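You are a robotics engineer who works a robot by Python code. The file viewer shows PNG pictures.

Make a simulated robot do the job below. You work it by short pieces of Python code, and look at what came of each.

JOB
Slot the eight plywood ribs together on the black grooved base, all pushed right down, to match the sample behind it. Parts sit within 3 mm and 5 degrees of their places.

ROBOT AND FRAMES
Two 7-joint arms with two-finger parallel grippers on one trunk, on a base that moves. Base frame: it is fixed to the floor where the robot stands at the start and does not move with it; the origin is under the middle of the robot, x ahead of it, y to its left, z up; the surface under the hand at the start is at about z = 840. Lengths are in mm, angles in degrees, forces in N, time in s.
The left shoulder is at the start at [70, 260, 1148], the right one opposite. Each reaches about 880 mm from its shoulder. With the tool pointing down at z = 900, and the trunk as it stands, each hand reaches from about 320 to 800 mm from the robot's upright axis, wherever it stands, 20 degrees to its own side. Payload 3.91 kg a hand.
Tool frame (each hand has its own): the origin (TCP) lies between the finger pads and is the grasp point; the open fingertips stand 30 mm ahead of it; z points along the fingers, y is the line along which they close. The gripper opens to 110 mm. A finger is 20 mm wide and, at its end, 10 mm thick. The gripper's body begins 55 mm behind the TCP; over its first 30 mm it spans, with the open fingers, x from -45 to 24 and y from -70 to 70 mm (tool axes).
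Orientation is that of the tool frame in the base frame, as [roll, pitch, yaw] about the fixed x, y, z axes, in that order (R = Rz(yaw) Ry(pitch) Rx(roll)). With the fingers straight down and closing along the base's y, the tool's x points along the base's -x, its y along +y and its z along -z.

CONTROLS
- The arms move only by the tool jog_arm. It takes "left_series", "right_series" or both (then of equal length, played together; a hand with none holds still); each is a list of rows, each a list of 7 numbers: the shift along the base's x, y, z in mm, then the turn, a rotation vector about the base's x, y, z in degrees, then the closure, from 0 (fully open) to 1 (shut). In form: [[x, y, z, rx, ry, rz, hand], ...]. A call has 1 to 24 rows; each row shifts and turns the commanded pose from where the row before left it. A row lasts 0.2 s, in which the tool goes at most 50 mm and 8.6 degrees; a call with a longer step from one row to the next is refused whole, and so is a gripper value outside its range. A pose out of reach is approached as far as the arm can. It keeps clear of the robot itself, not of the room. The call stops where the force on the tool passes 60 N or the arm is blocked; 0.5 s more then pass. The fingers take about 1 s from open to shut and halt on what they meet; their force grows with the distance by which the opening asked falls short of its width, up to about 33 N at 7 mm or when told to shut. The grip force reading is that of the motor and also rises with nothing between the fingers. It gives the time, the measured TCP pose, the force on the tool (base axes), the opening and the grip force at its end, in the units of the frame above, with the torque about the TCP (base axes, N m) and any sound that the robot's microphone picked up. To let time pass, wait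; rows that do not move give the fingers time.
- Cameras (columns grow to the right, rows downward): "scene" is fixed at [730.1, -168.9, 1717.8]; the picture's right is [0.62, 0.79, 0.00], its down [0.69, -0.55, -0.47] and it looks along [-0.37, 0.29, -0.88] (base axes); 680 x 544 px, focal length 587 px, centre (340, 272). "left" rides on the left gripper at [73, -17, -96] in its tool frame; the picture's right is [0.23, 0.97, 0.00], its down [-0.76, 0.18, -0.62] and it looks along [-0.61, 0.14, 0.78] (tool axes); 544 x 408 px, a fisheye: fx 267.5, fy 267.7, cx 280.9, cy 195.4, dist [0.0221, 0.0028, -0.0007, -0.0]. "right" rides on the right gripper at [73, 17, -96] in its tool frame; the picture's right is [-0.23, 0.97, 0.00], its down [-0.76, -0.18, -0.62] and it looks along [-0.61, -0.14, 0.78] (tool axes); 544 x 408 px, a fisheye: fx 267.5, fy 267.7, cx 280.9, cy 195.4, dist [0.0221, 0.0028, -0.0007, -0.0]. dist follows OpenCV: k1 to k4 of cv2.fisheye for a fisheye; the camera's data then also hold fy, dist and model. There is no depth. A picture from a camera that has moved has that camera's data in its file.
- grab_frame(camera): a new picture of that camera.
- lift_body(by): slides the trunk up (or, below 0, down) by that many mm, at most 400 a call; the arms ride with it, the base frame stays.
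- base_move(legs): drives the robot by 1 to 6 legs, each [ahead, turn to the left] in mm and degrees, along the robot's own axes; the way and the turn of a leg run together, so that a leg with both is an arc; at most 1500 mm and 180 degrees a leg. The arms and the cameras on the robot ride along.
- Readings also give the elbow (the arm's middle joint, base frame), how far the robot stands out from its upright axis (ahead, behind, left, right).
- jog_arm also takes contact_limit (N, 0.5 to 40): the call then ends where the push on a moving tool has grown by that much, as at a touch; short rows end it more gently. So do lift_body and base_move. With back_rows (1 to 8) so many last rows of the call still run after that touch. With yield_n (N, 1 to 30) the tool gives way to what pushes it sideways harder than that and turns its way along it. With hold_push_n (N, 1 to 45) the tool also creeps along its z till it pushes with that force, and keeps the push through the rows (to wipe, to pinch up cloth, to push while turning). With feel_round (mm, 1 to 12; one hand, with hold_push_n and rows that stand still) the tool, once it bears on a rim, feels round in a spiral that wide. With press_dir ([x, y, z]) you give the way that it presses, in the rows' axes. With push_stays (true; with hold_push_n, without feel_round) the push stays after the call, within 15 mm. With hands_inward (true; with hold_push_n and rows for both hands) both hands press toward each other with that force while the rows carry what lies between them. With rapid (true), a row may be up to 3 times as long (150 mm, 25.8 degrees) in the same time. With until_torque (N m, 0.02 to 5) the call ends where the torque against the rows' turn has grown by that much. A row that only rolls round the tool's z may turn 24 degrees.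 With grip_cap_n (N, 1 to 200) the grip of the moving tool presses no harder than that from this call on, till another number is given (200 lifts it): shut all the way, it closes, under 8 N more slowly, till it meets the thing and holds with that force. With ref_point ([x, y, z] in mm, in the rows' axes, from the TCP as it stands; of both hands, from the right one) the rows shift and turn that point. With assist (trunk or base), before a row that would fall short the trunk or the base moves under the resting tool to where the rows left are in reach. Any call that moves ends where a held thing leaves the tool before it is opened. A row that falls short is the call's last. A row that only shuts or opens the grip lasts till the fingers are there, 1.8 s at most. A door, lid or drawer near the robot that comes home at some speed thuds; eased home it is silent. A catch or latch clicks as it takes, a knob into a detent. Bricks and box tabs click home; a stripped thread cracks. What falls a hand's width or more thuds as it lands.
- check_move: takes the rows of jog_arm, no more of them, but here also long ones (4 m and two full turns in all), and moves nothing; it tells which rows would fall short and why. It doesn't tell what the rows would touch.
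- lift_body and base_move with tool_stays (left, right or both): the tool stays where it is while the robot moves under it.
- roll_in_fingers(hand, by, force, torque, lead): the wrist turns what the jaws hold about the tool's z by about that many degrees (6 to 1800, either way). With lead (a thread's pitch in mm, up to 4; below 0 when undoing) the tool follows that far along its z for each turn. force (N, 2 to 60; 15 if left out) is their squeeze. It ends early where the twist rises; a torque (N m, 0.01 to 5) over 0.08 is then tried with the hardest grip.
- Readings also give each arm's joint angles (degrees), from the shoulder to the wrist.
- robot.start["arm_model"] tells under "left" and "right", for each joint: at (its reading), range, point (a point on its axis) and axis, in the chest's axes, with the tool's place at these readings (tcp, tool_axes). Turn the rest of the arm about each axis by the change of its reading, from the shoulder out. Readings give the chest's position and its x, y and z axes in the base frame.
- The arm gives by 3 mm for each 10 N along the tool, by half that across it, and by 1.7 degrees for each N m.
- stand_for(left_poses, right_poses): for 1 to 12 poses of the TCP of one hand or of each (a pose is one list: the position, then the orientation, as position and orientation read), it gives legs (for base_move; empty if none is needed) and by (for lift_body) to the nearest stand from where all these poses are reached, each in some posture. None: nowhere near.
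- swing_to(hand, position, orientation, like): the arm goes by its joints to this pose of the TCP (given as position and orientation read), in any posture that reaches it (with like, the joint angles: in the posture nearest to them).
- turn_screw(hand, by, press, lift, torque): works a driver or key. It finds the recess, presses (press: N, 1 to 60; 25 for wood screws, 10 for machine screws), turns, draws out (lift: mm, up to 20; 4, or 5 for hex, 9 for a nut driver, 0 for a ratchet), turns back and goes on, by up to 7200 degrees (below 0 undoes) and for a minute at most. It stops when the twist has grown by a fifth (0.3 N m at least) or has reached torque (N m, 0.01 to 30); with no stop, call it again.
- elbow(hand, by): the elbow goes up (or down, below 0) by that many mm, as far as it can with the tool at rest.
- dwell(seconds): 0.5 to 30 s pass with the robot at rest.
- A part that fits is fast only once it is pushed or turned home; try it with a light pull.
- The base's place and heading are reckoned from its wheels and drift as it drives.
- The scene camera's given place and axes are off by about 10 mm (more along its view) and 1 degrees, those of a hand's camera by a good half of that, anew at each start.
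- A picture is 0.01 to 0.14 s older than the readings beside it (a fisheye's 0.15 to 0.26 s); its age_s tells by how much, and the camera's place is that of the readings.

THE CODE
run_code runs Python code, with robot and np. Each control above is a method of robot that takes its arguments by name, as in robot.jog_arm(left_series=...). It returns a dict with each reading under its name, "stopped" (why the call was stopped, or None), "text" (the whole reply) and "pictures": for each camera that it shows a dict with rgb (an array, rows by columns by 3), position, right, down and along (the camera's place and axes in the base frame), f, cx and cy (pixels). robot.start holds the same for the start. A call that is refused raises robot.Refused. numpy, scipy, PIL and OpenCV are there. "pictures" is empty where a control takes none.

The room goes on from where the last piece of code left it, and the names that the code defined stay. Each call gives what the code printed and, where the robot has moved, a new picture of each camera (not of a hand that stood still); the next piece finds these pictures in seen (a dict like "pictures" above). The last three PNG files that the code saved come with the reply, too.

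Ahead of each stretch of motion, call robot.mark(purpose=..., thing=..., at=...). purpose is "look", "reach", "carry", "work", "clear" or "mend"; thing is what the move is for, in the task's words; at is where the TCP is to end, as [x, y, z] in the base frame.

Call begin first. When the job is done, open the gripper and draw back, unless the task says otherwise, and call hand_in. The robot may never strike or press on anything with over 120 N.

Request:
begin()

```text
The code runs in /workdir/runs/start0.
time_s: 0.0
left_position: [447.2, 356.3, 1059.9]
left_orientation: [180.0, 0.0, -180.0]
left_wrist_force: [0.0, 0.0, 1.0]
left_wrist_torque: [0.03, 0.04, 0.0]
left_grip_width: 109.7
left_finger_force: 0.0
left_joint angles: [-27.0, 145.4, 25.2, 118.8, -51.1, 33.3, 156.8]
left_elbow: [239.6, 465.1, 1420.9]
right_position: [378.1, -76.5, 1093.5]
right_orientation: [-180.0, 0.0, -180.0]
right_wrist_force: [0.5, 0.2, 0.2]
right_wrist_torque: [0.03, 0.0, 0.01]
right_grip_width: 110.2
right_finger_force: 0.0
right_joint angles: [122.4, 14.0, -84.3, 121.6, -83.6, 33.7, -158.9]
right_elbow: [383.5, -321.8, 1353.1]
trunk travel left (down, up): [-658.0, 282.0]
robot x, y, heading: [0.6, 1.1, 0.1]
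stands out: [499.0, 284.0, 544.0, 388.0]
chest position: [-0.8, 1.1, 1147.4]
chest axes: [[1.0, 0.0, -0.0002], [0.0, 1.0, -0.0001], [0.0002, 0.0001, 1.0]]
at 0 s; pictures: scene, right, left
```

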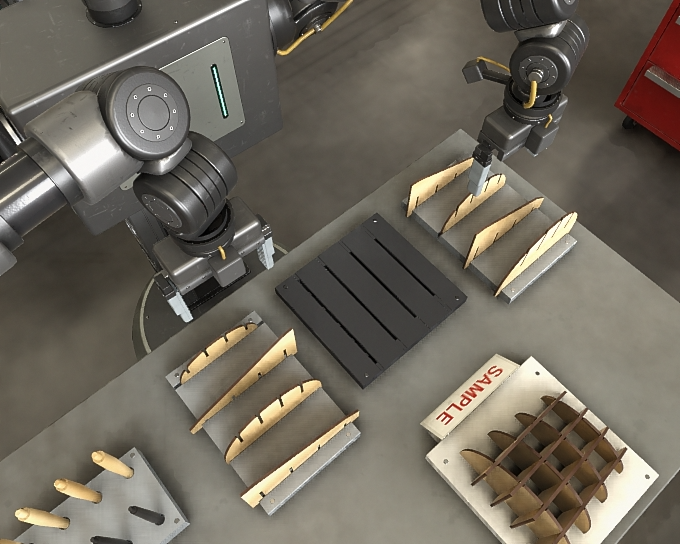

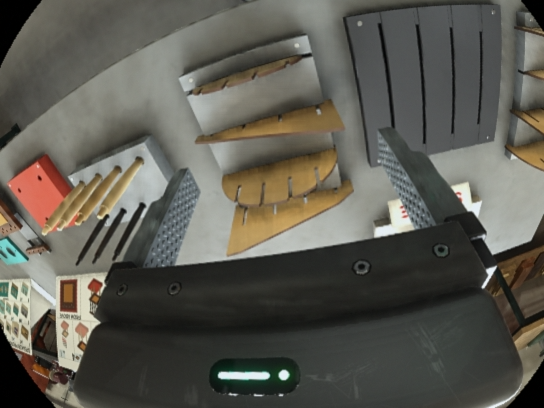

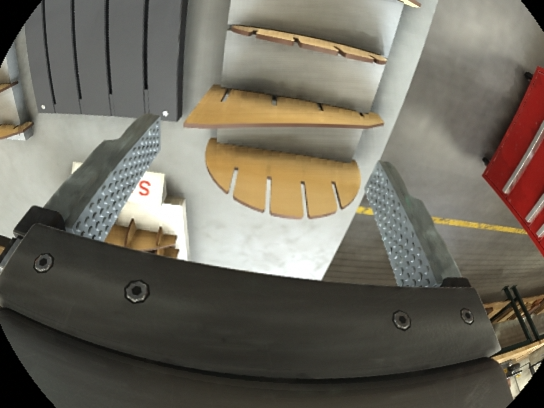

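```python
from PIL import Image
import cv2, os
print(os.getcwd())
S=robot.start
print(S.keys())
for k,p in S['pictures'].items():
    print(k,{a:(b if a!='rgb' else b.shape) for a,b in p.items()})
print(S['arm_model'])
def save(a,name,box=None,s=1):
    im=Image.fromarray(a)
    if box: im=im.crop(box)
    im=im.resize((int(im.width*s),int(im.height*s)),Image.BICUBIC)
    im.save(name)
sc=S['pictures']['scene']
save(sc['rgb'],'a.png',(410,340,680,544),5)
save(sc['rgb'],'b.png',(150,300,380,530),5)
save(sc['rgb'],'c.png',(390,130,600,320),5)
```

```text
/workdir/runs/start0
dict_keys(['stopped', 'text', 'time_s', 'left_position', 'left_orientation', 'left_wrist_force', 'left_wrist_torque', 'left_grip_width', 'left_finger_force', 'left_joint angles', 'left_elbow', 'right_position', 'right_orientation', 'right_wrist_force', 'right_wrist_torque', 'right_grip_width', 'right_finger_force', 'right_joint angles', 'right_elbow', 'trunk travel left (down, up)', 'robot x, y, heading', 'stands out', 'chest position', 'chest axes', 'pictures', 'arm_model'])
scene {'position': array([ 730.1, -168.9, 1717.8]), 'right': array([0.6192, 0.7852, 0.    ]), 'down': array([ 0.6918, -0.5455, -0.4731]), 'along': array([-0.3715,  0.2929, -0.881 ]), 'f': 587.2, 'cx': 340.0, 'cy': 272.0, 'age_s': 0.102, 'rgb': (544, 680, 3)}
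right {'position': array([ 307.5,  -58.1, 1188.7]), 'right': array([ 2.267e-01,  9.739e-01, -1.000e-04]), 'down': array([ 0.7616, -0.1773,  0.6234]), 'along': array([ 0.6071, -0.1414, -0.7819]), 'f': 267.5, 'cx': 280.9, 'cy': 195.4, 'fy': 267.7, 'dist': array([ 0.0221,  0.0028, -0.0007, -0.    ]), 'model': 'fisheye', 'age_s': 0.23, 'rgb': (408, 544, 3)}
left {'position': array([ 375.8,  340.2, 1155.1]), 'right': array([-0.2278,  0.9737, -0.0012]), 'down': array([0.7621, 0.179 , 0.6223]), 'along': array([ 0.6061,  0.1408, -0.7828]), 'f': 267.5, 'cx': 280.9, 'cy': 195.4, 'fy': 267.7, 'dist': array([ 0.0221,  0.0028, -0.0007, -0.    ]), 'model': 'fisheye', 'age_s': 0.201, 'rgb': (408, 544, 3)}
{'left': {'at': [-27.01, 145.41, 25.17, 118.76, -51.11, 33.28, 156.83], 'range': [[-66.0, 170.0], [-23.0, 147.0], [-147.0, 147.0], [2.0, 144.0], [-84.0, 84.0], [-115.0, 115.0], [-172.0, 172.0]], 'point': [[69.8, 187.7, 0.1], [69.8, 260.0, 0.1], [112.3, 324.4, 83.4], [239.7, 463.9, 271.6], [408.1, 339.5, 166.9], [447.2, 356.3, 102.1], [447.3, 356.3, 47.1]], 'axis': [[0.0, -1.0, -0.0001], [0.891, 0.0001, -0.4541], [-0.3738, -0.5676, -0.7336], [0.1456, 0.7452, -0.6508], [-0.7684, -0.3291, -0.5488], [-0.3936, 0.9193, -0.0002], [-0.0002, 0.0001, 1.0]], 'slides': [False, False, False, False, False, False, False], 'tcp': [447.3, 356.3, -87.9], 'tool_axes': [[-1.0, -0.0003, -0.0002], [-0.0003, 1.0, -0.0001], [0.0002, -0.0001, -1.0]]}, 'right': {'at': [122.41, 13.97, -84.3, 121.6, -83.65, 33.67, -158.85], 'range': [[-66.0, 170.0], [-23.0, 147.0], [-147.0, 147.0], [2.0, 144.0], [-84.0, 84.0], [-115.0, 115.0], [-172.0, 172.0]], 'point': [[69.8, -187.9, 0.1], [69.8, -260.3, 0.1], [162.8, -287.7, 59.1], [384.4, -321.7, 203.5], [338.5, -92.2, 199.5], [378.5, -76.6, 135.0], [378.5, -76.6, 80.0]], 'axis':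 [[0.0, -1.0, -0.0001], [0.5361, 0.0001, -0.8441], [0.8192, -0.2415, 0.5203], [-0.5537, -0.0965, 0.8271], [0.7761, 0.3002, 0.5546], [-0.3612, 0.9325, 0.0007], [0.0, 0.0007, -1.0]], 'slides': [False, False, False, False, False, False, False], 'tcp': [378.5, -76.5, -55.0], 'tool_axes': [[-1.0, -0.0004, 0.0], [-0.0004, 1.0, 0.0007], [0.0, 0.0007, -1.0]]}}
at 0 s; pictures: a.png, b.png, c.png
```

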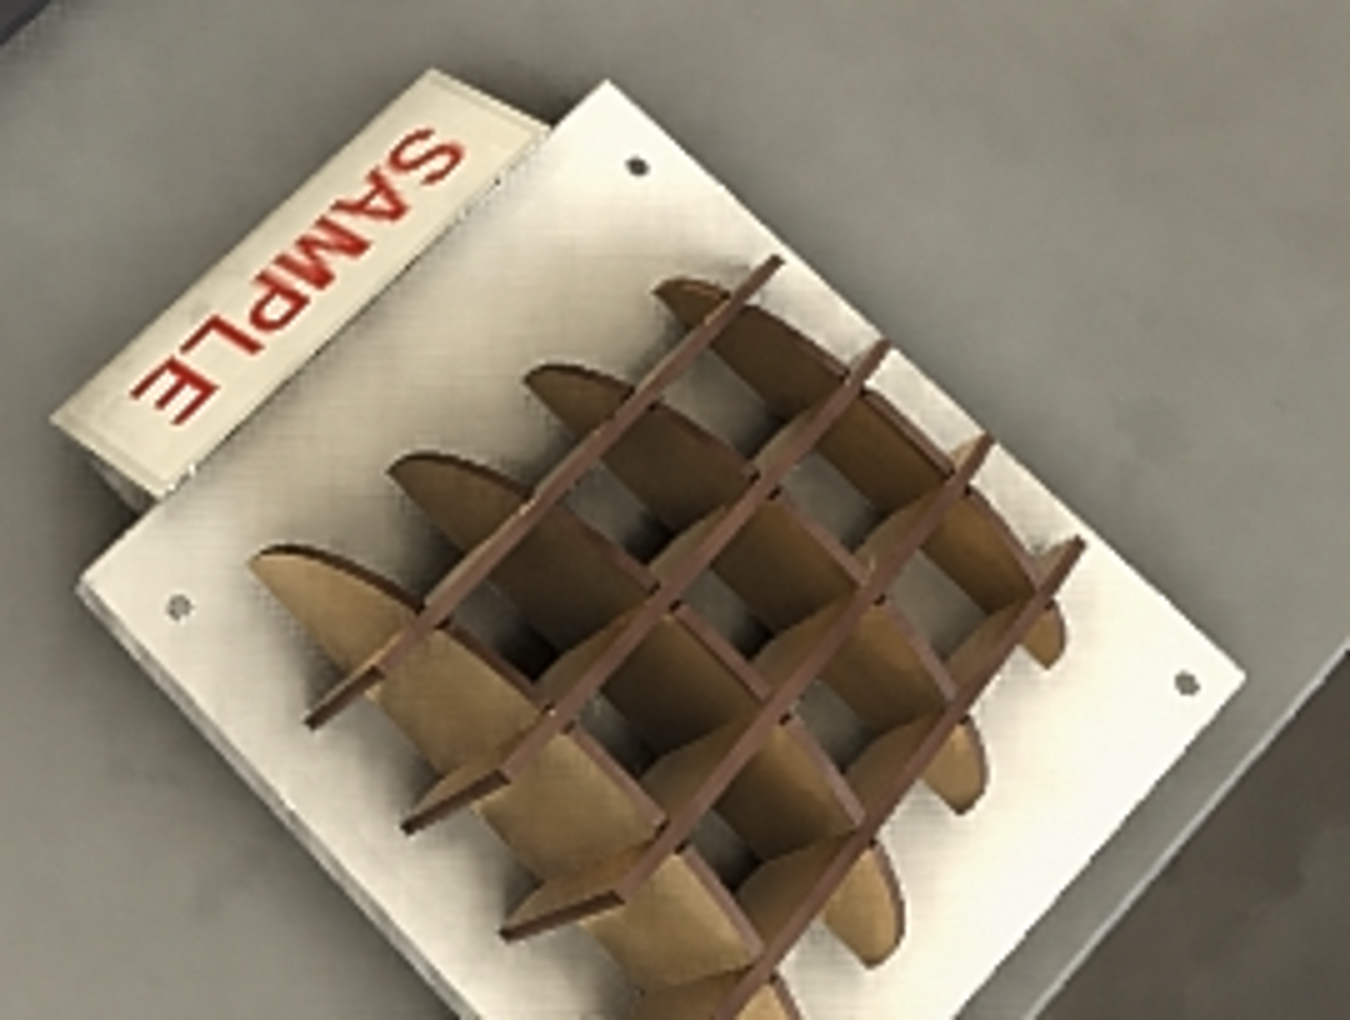

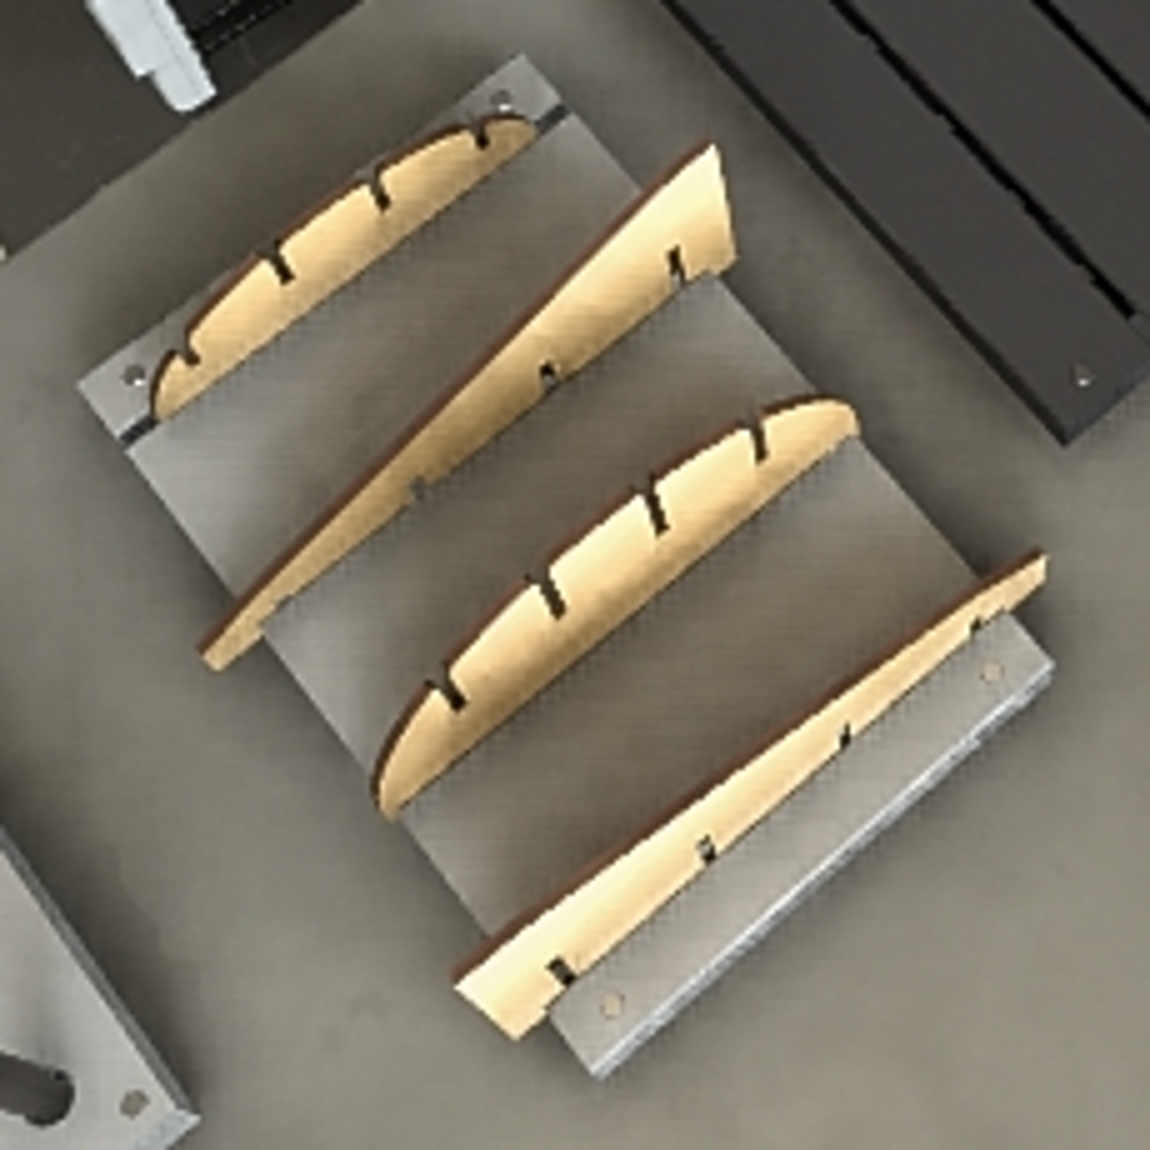

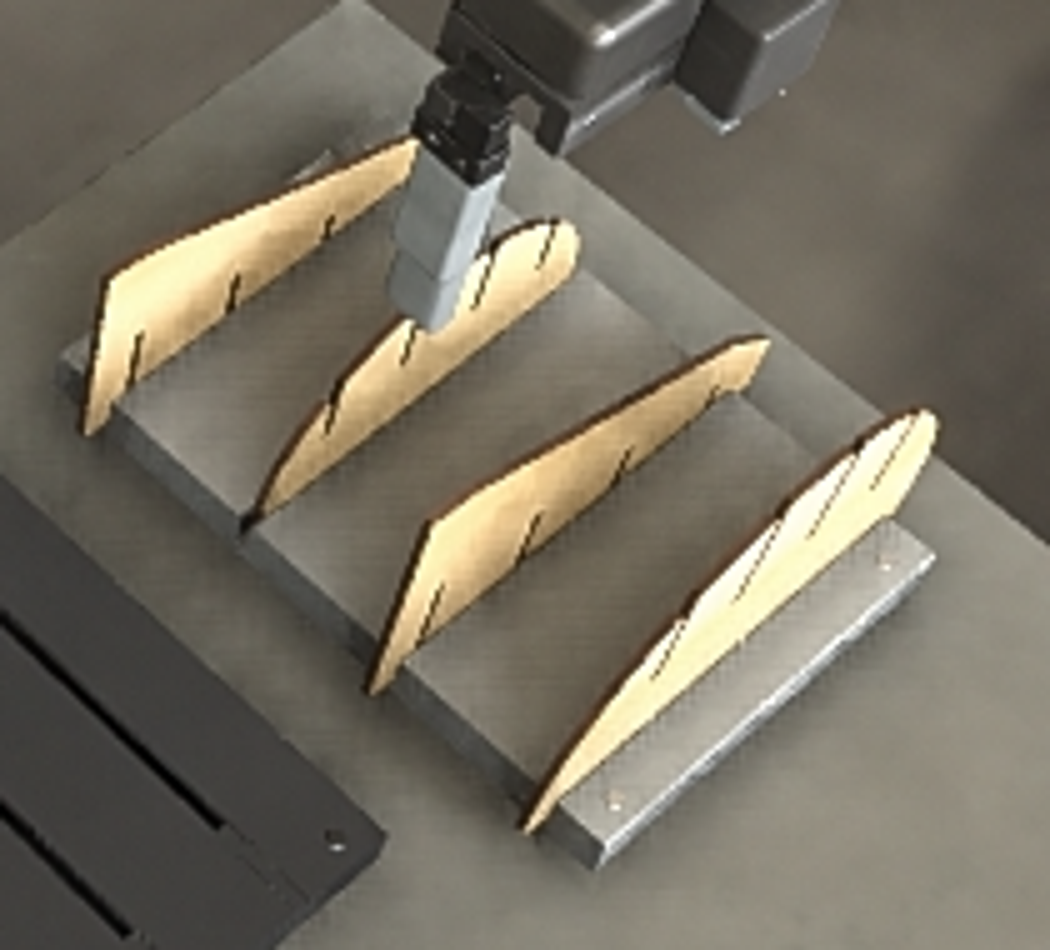

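```python
import time
def grab(cam,n=1):
    acc=None
    for i in range(n):
        r=robot.grab_frame(camera=cam)
        p=r['pictures'][cam]
        acc=p['rgb'].astype(float) if acc is None else acc+p['rgb']
    q=dict(p); q['rgb']=np.clip(acc/n+0.5,0,255).astype(np.uint8); q['flt']=acc/n
    q['read']={k:v for k,v in r.items() if k not in('pictures','text')}
    return q
t=time.time()
sc0=grab('scene',12); r0=grab('right',8); l0=grab('left',8)
print(time.time()-t, sc0['read'])
def gam(a,g=0.6): return (255*(a/255.)**g).astype(np.uint8)
save(gam(sc0['rgb']),'a.png',(265,200,480,400),5)
save(r0['rgb'],'b.png',(160,0,544,270),3.5)
save(l0['rgb'],'c.png',(0,0,440,270),3)
```

```text
16.051684141159058 {'stopped': None, 'taken': ''}
at 0 s; pictures: a.png, b.png, c.png
```

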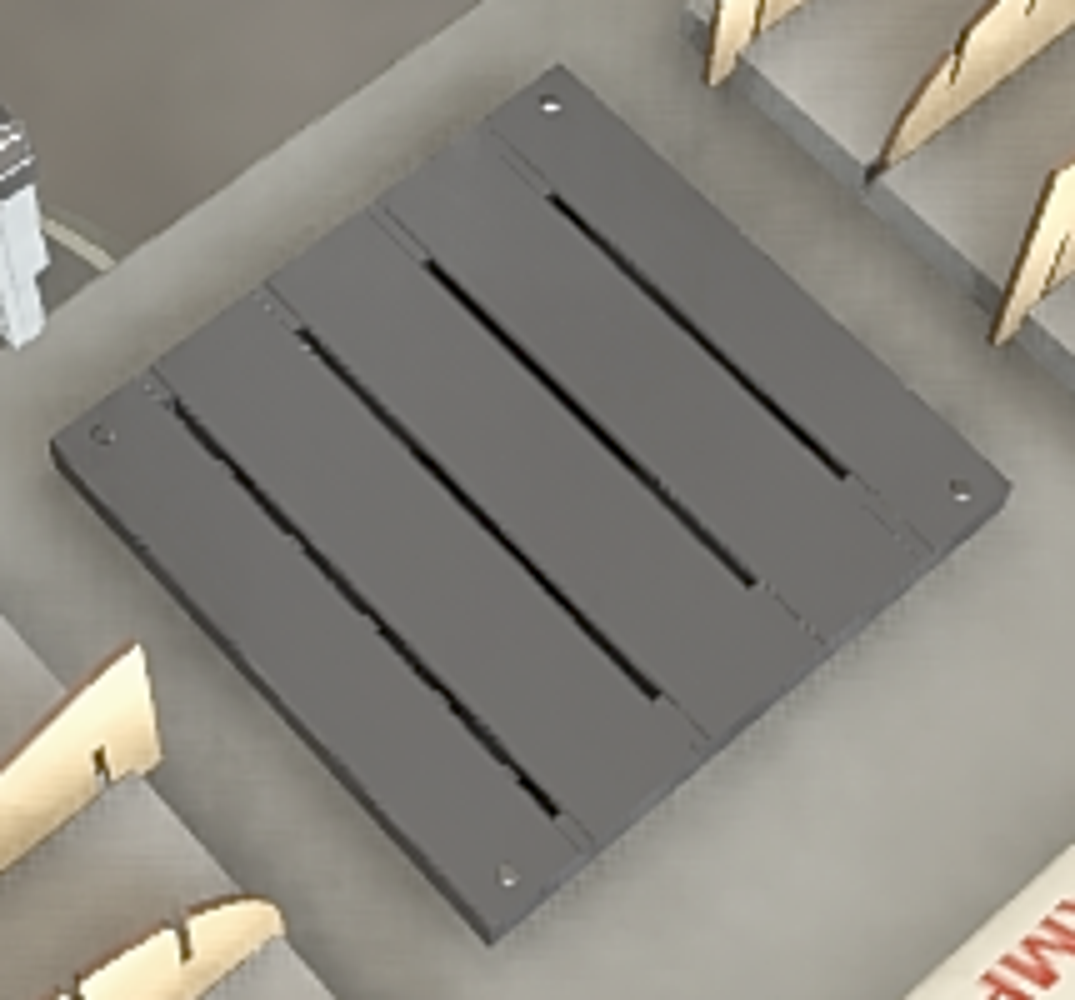

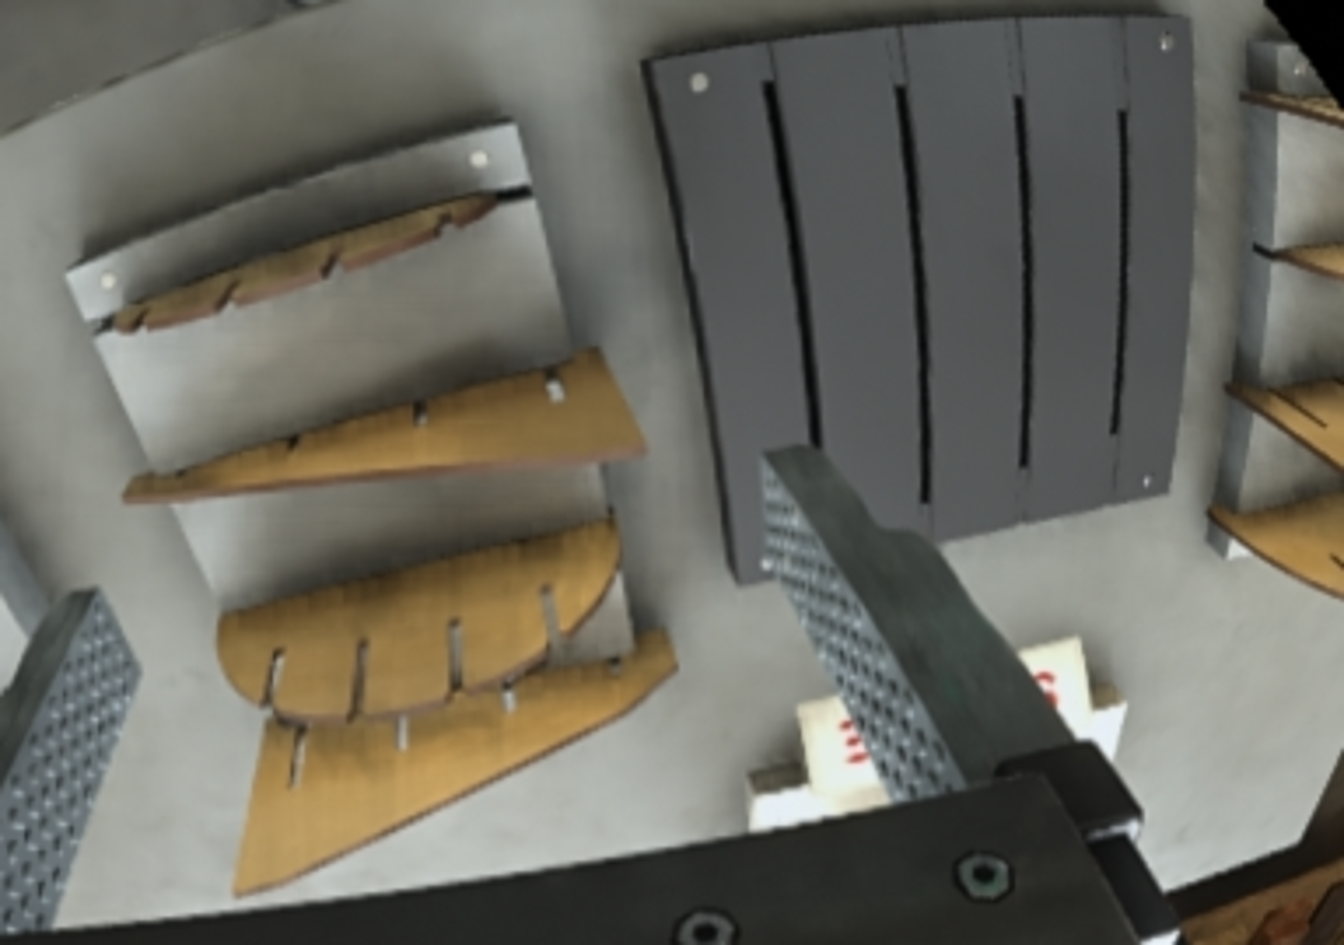

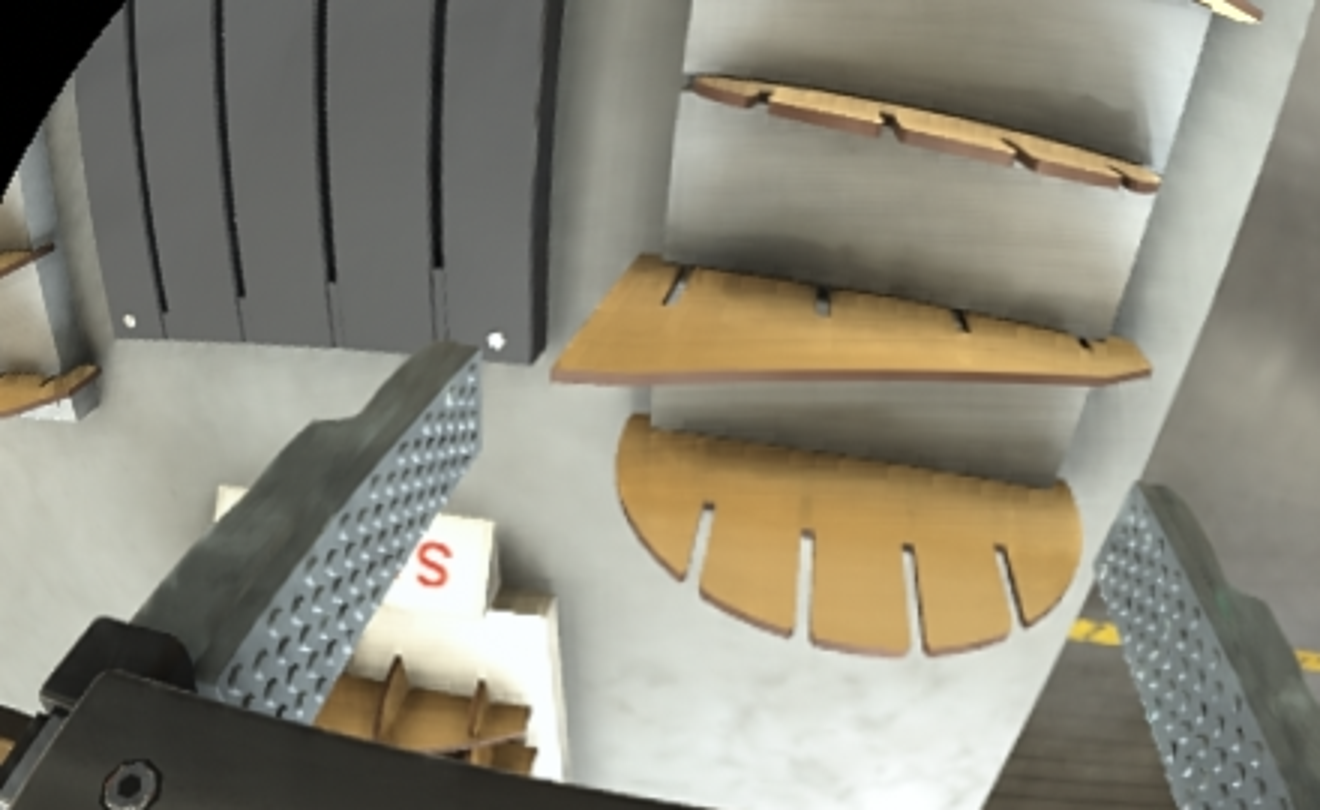

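```python
from scipy.spatial.transform import Rotation as Rot
from scipy.optimize import least_squares
np.set_printoptions(precision=2,suppress=True,linewidth=160)
def camR(p):
    M=np.array([p['right'],p['down'],p['along']],float).T
    u,s,vt=np.linalg.svd(M); return u@vt
def proj(p,X):
    X=np.asarray(X,float); c=(X-p['position'])@camR(p)
    if p.get('model')=='fisheye':
        r=np.hypot(c[...,0],c[...,1]); th=np.arctan2(r,c[...,2]); k=p['dist']
        td=th*(1+k[0]*th**2+k[1]*th**4+k[2]*th**6+k[3]*th**8); s=td/np.maximum(r,1e-9)
        return np.stack([p['cx']+p['f']*s*c[...,0],p['cy']+p['fy']*s*c[...,1]],-1)
    return np.stack([p['cx']+p['f']*c[...,0]/c[...,2],p['cy']+p['f']*c[...,1]/c[...,2]],-1)
def ray(p,uv):
    uv=np.asarray(uv,float)
    if p.get('model')=='fisheye':
        a=(uv[...,0]-p['cx'])/p['f']; b=(uv[...,1]-p['cy'])/p['fy']; td=np.hypot(a,b); th=td.copy(); k=p['dist']
        for i in range(12): th=td/(1+k[0]*th**2+k[1]*th**4+k[2]*th**6+k[3]*th**8)
        s=np.sin(th)/np.maximum(td,1e-9); c=np.stack([a*s,b*s,np.cos(th)],-1)
    else:
        c=np.stack([(uv[...,0]-p['cx'])/p['f'],(uv[...,1]-p['cy'])/p['f'],np.ones(uv.shape[:-1])],-1); c=c/np.linalg.norm(c,axis=-1,keepdims=True)
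    return c@camR(p).T
def onplane(p,uv,P0,n):
    d=ray(p,uv); n=np.asarray(n,float); t=((np.asarray(P0)-p['position'])@n)/(d@n); return p['position']+d*np.asarray(t)[...,None]
def onz(p,uv,z): return onplane(p,uv,[0,0,z],[0,0,1])
def tri(*obs):
    A=np.zeros((3,3)); b=np.zeros(3)
    for p,uv in obs:
        d=ray(p,uv); M=np.eye(3)-np.outer(d,d); A+=M; b+=M@p['position']
    X=np.linalg.solve(A,b)
    return X,[np.linalg.norm(proj(p,X)-uv).round(1) for p,uv in obs]
def px(box,s,x,y): return np.array([box[0]+(x+0.5)/s-0.5,box[1]+(y+0.5)/s-0.5])
A=lambda x,y:px((265,200),5,x,y); B=lambda x,y:px((160,0),3.5,x,y); C=lambda x,y:px((0,0),3,x,y)
RR=lambda x,y:px((150,300),5,x,y); LR=lambda x,y:px((390,130),5,x,y)
print(tri((sc0,A(102,434)),(r0,B(698,82))))
print(tri((sc0,A(549,102)),(r0,B(1166,40))))
print(tri((sc0,A(960,490)),(r0,B(1148,482)),(l0,C(495,341))))
print(tri((sc0,A(507,876)),(r0,B(767,564)),(l0,C(129,321))))
print(tri((sc0,RR(135,376)),(r0,B(108,282))))
print(tri((sc0,RR(502,101)),(r0,B(478,158))))
for a,b in [((172,402),(557,815)),((299,330),(659,698)),((426,260),(755,586)),((548,195),(848,478))]:
    P=onz(sc0,A(*a),855);Q=onz(sc0,A(*b),855); print(P,Q,np.linalg.norm(P-Q),(P+Q)/2,np.degrees(np.arctan2(*(Q-P)[1::-1])))
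def rect(p,P0,U,V,ur,vr,s=4):
    u=np.arange(ur[0],ur[1],1/s); v=np.arange(vr[0],vr[1],1/s)
    X=np.asarray(P0,float)+u[None,:,None]*np.asarray(U,float)+v[:,None,None]*np.asarray(V,float)
    m=proj(p,X).astype(np.float32)
    return cv2.remap(p['rgb'],m[...,0],m[...,1],cv2.INTER_CUBIC)
save(gam(rect(sc0,[900,550,855],[0,-1,0],[-1,0,0],(0,850),(0,700),1.6),0.8),'a.png')
```

```text
(array([334.28,  28.6 , 861.27]), [np.float64(0.1), np.float64(0.1)])
(array([323.11, 228.62, 856.7 ]), [np.float64(0.1), np.float64(0.1)])
(array([517.4 , 230.98, 863.92]), [np.float64(4.1), np.float64(1.2), np.float64(6.2)])
(array([525.55,  34.  , 869.16]), [np.float64(5.5), np.float64(1.7), np.float64(5.7)])
(array([ 355.59, -186.62,  862.13]), [np.float64(0.8), np.float64(0.9)])
(array([348.02, -49.38, 861.03]), [np.float64(0.1), np.float64(0.1)])
[336.05  55.36 855.  ] [524.98  63.44 855.  ] 189.10423643983265 [430.52  59.4  855.  ] 2.448670378153572
[340.51 104.97 855.  ] [515.26 113.35 855.  ] 174.9560714316311 [427.88 109.16 855.  ] 2.7456202319531933
[345.69 155.42 855.  ] [505.25 162.64 855.  ] 159.72418073088267 [425.47 159.03 855.  ] 2.5903175929454103
[351.5  204.56 855.  ] [495.31 212.15 855.  ] 144.01110301012739 [423.4  208.35 855.  ] 3.0208159595706676
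at 0 s; pictures: a.png
```

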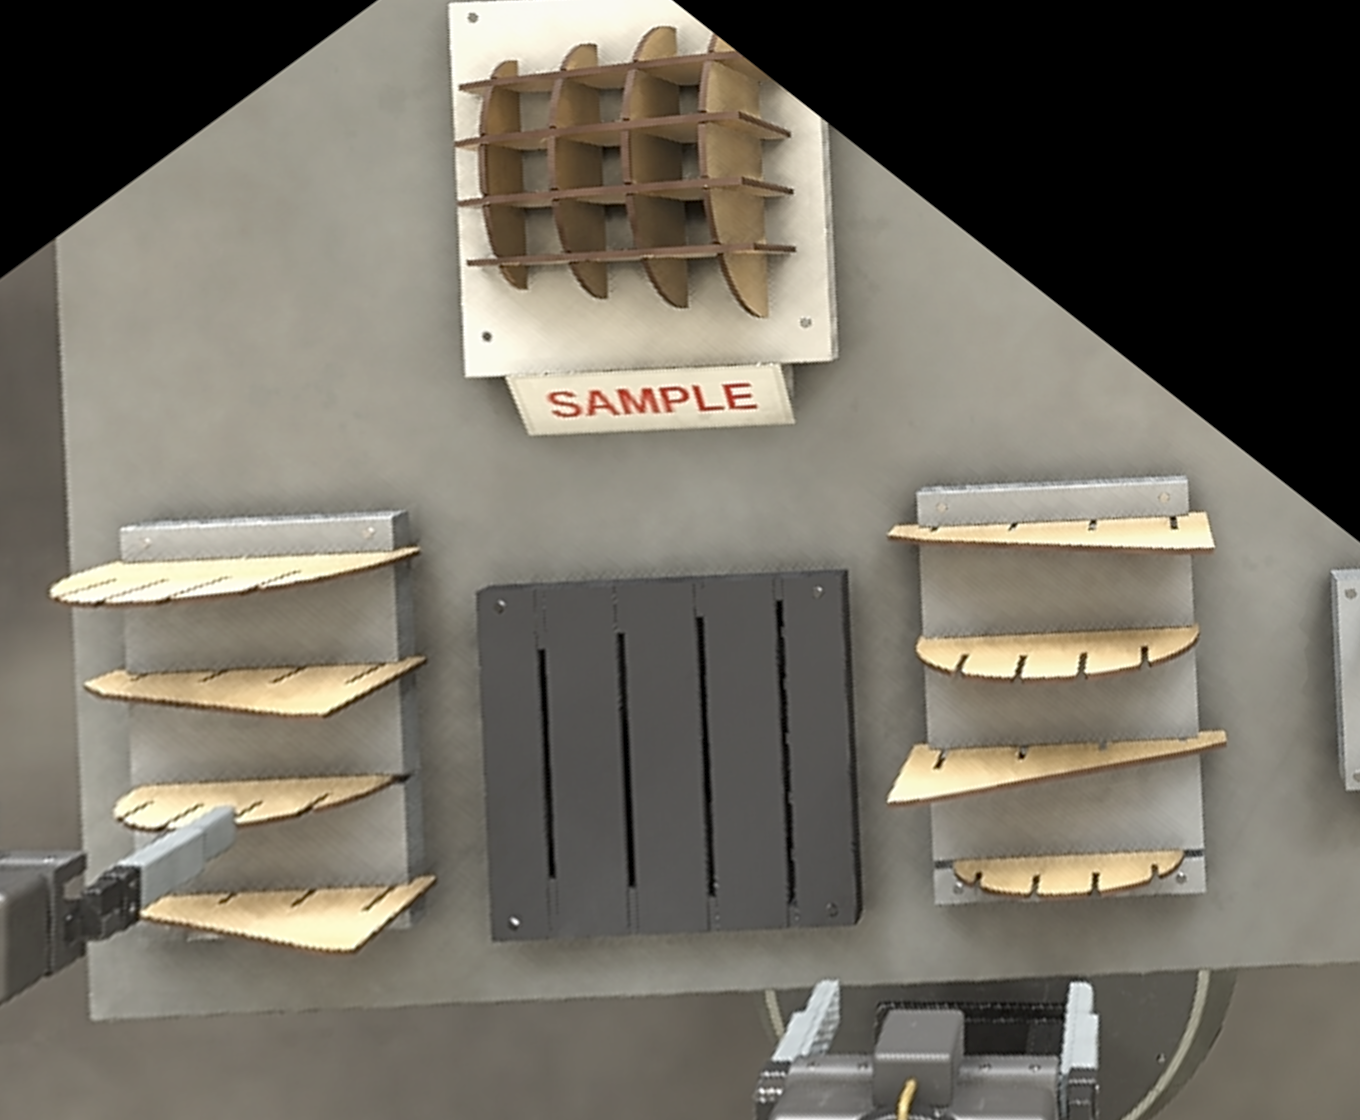

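```python
from PIL import ImageDraw
def view(p,name,box,s,pts=None,lines=None,g=1.0,grid=10):
    a=p['rgb'] if isinstance(p,dict) else p
    im=Image.fromarray(gam(a,g)).crop(box); im=im.resize((int(im.width*s),int(im.height*s)),Image.BICUBIC)
    d=ImageDraw.Draw(im)
    T=lambda u,v:((u-box[0]+0.5)*s-0.5,(v-box[1]+0.5)*s-0.5)
    if grid:
        for u in range((box[0]//grid+1)*grid,box[2],grid):
            x=T(u,0)[0]; d.line([(x,0),(x,6)],fill=(0,255,255)); d.text((x-8,8),str(u),fill=(0,255,255))
        for v in range((box[1]//grid+1)*grid,box[3],grid):
            y=T(0,v)[1]; d.line([(0,y),(6,y)],fill=(0,255,255)); d.text((8,y-5),str(v),fill=(0,255,255))
    if lines is not None:
        for L in lines:
            d.line([T(*q) for q in L],fill=(0,255,0),width=1)
    if pts is not None:
        for q in pts:
            x,y=T(*q); d.line([(x-4,y),(x+4,y)],fill=(255,0,0)); d.line([(x,y-4),(x,y+4)],fill=(255,0,0))
    im.save(name)
view(l0,'a.png',(175,0,430,230),5)
view(r0,'b.png',(170,25,370,265),5)
view(sc0,'c.png',(395,145,590,315),7)
```

```text
at 0 s; pictures: a.png, b.png, c.png
```

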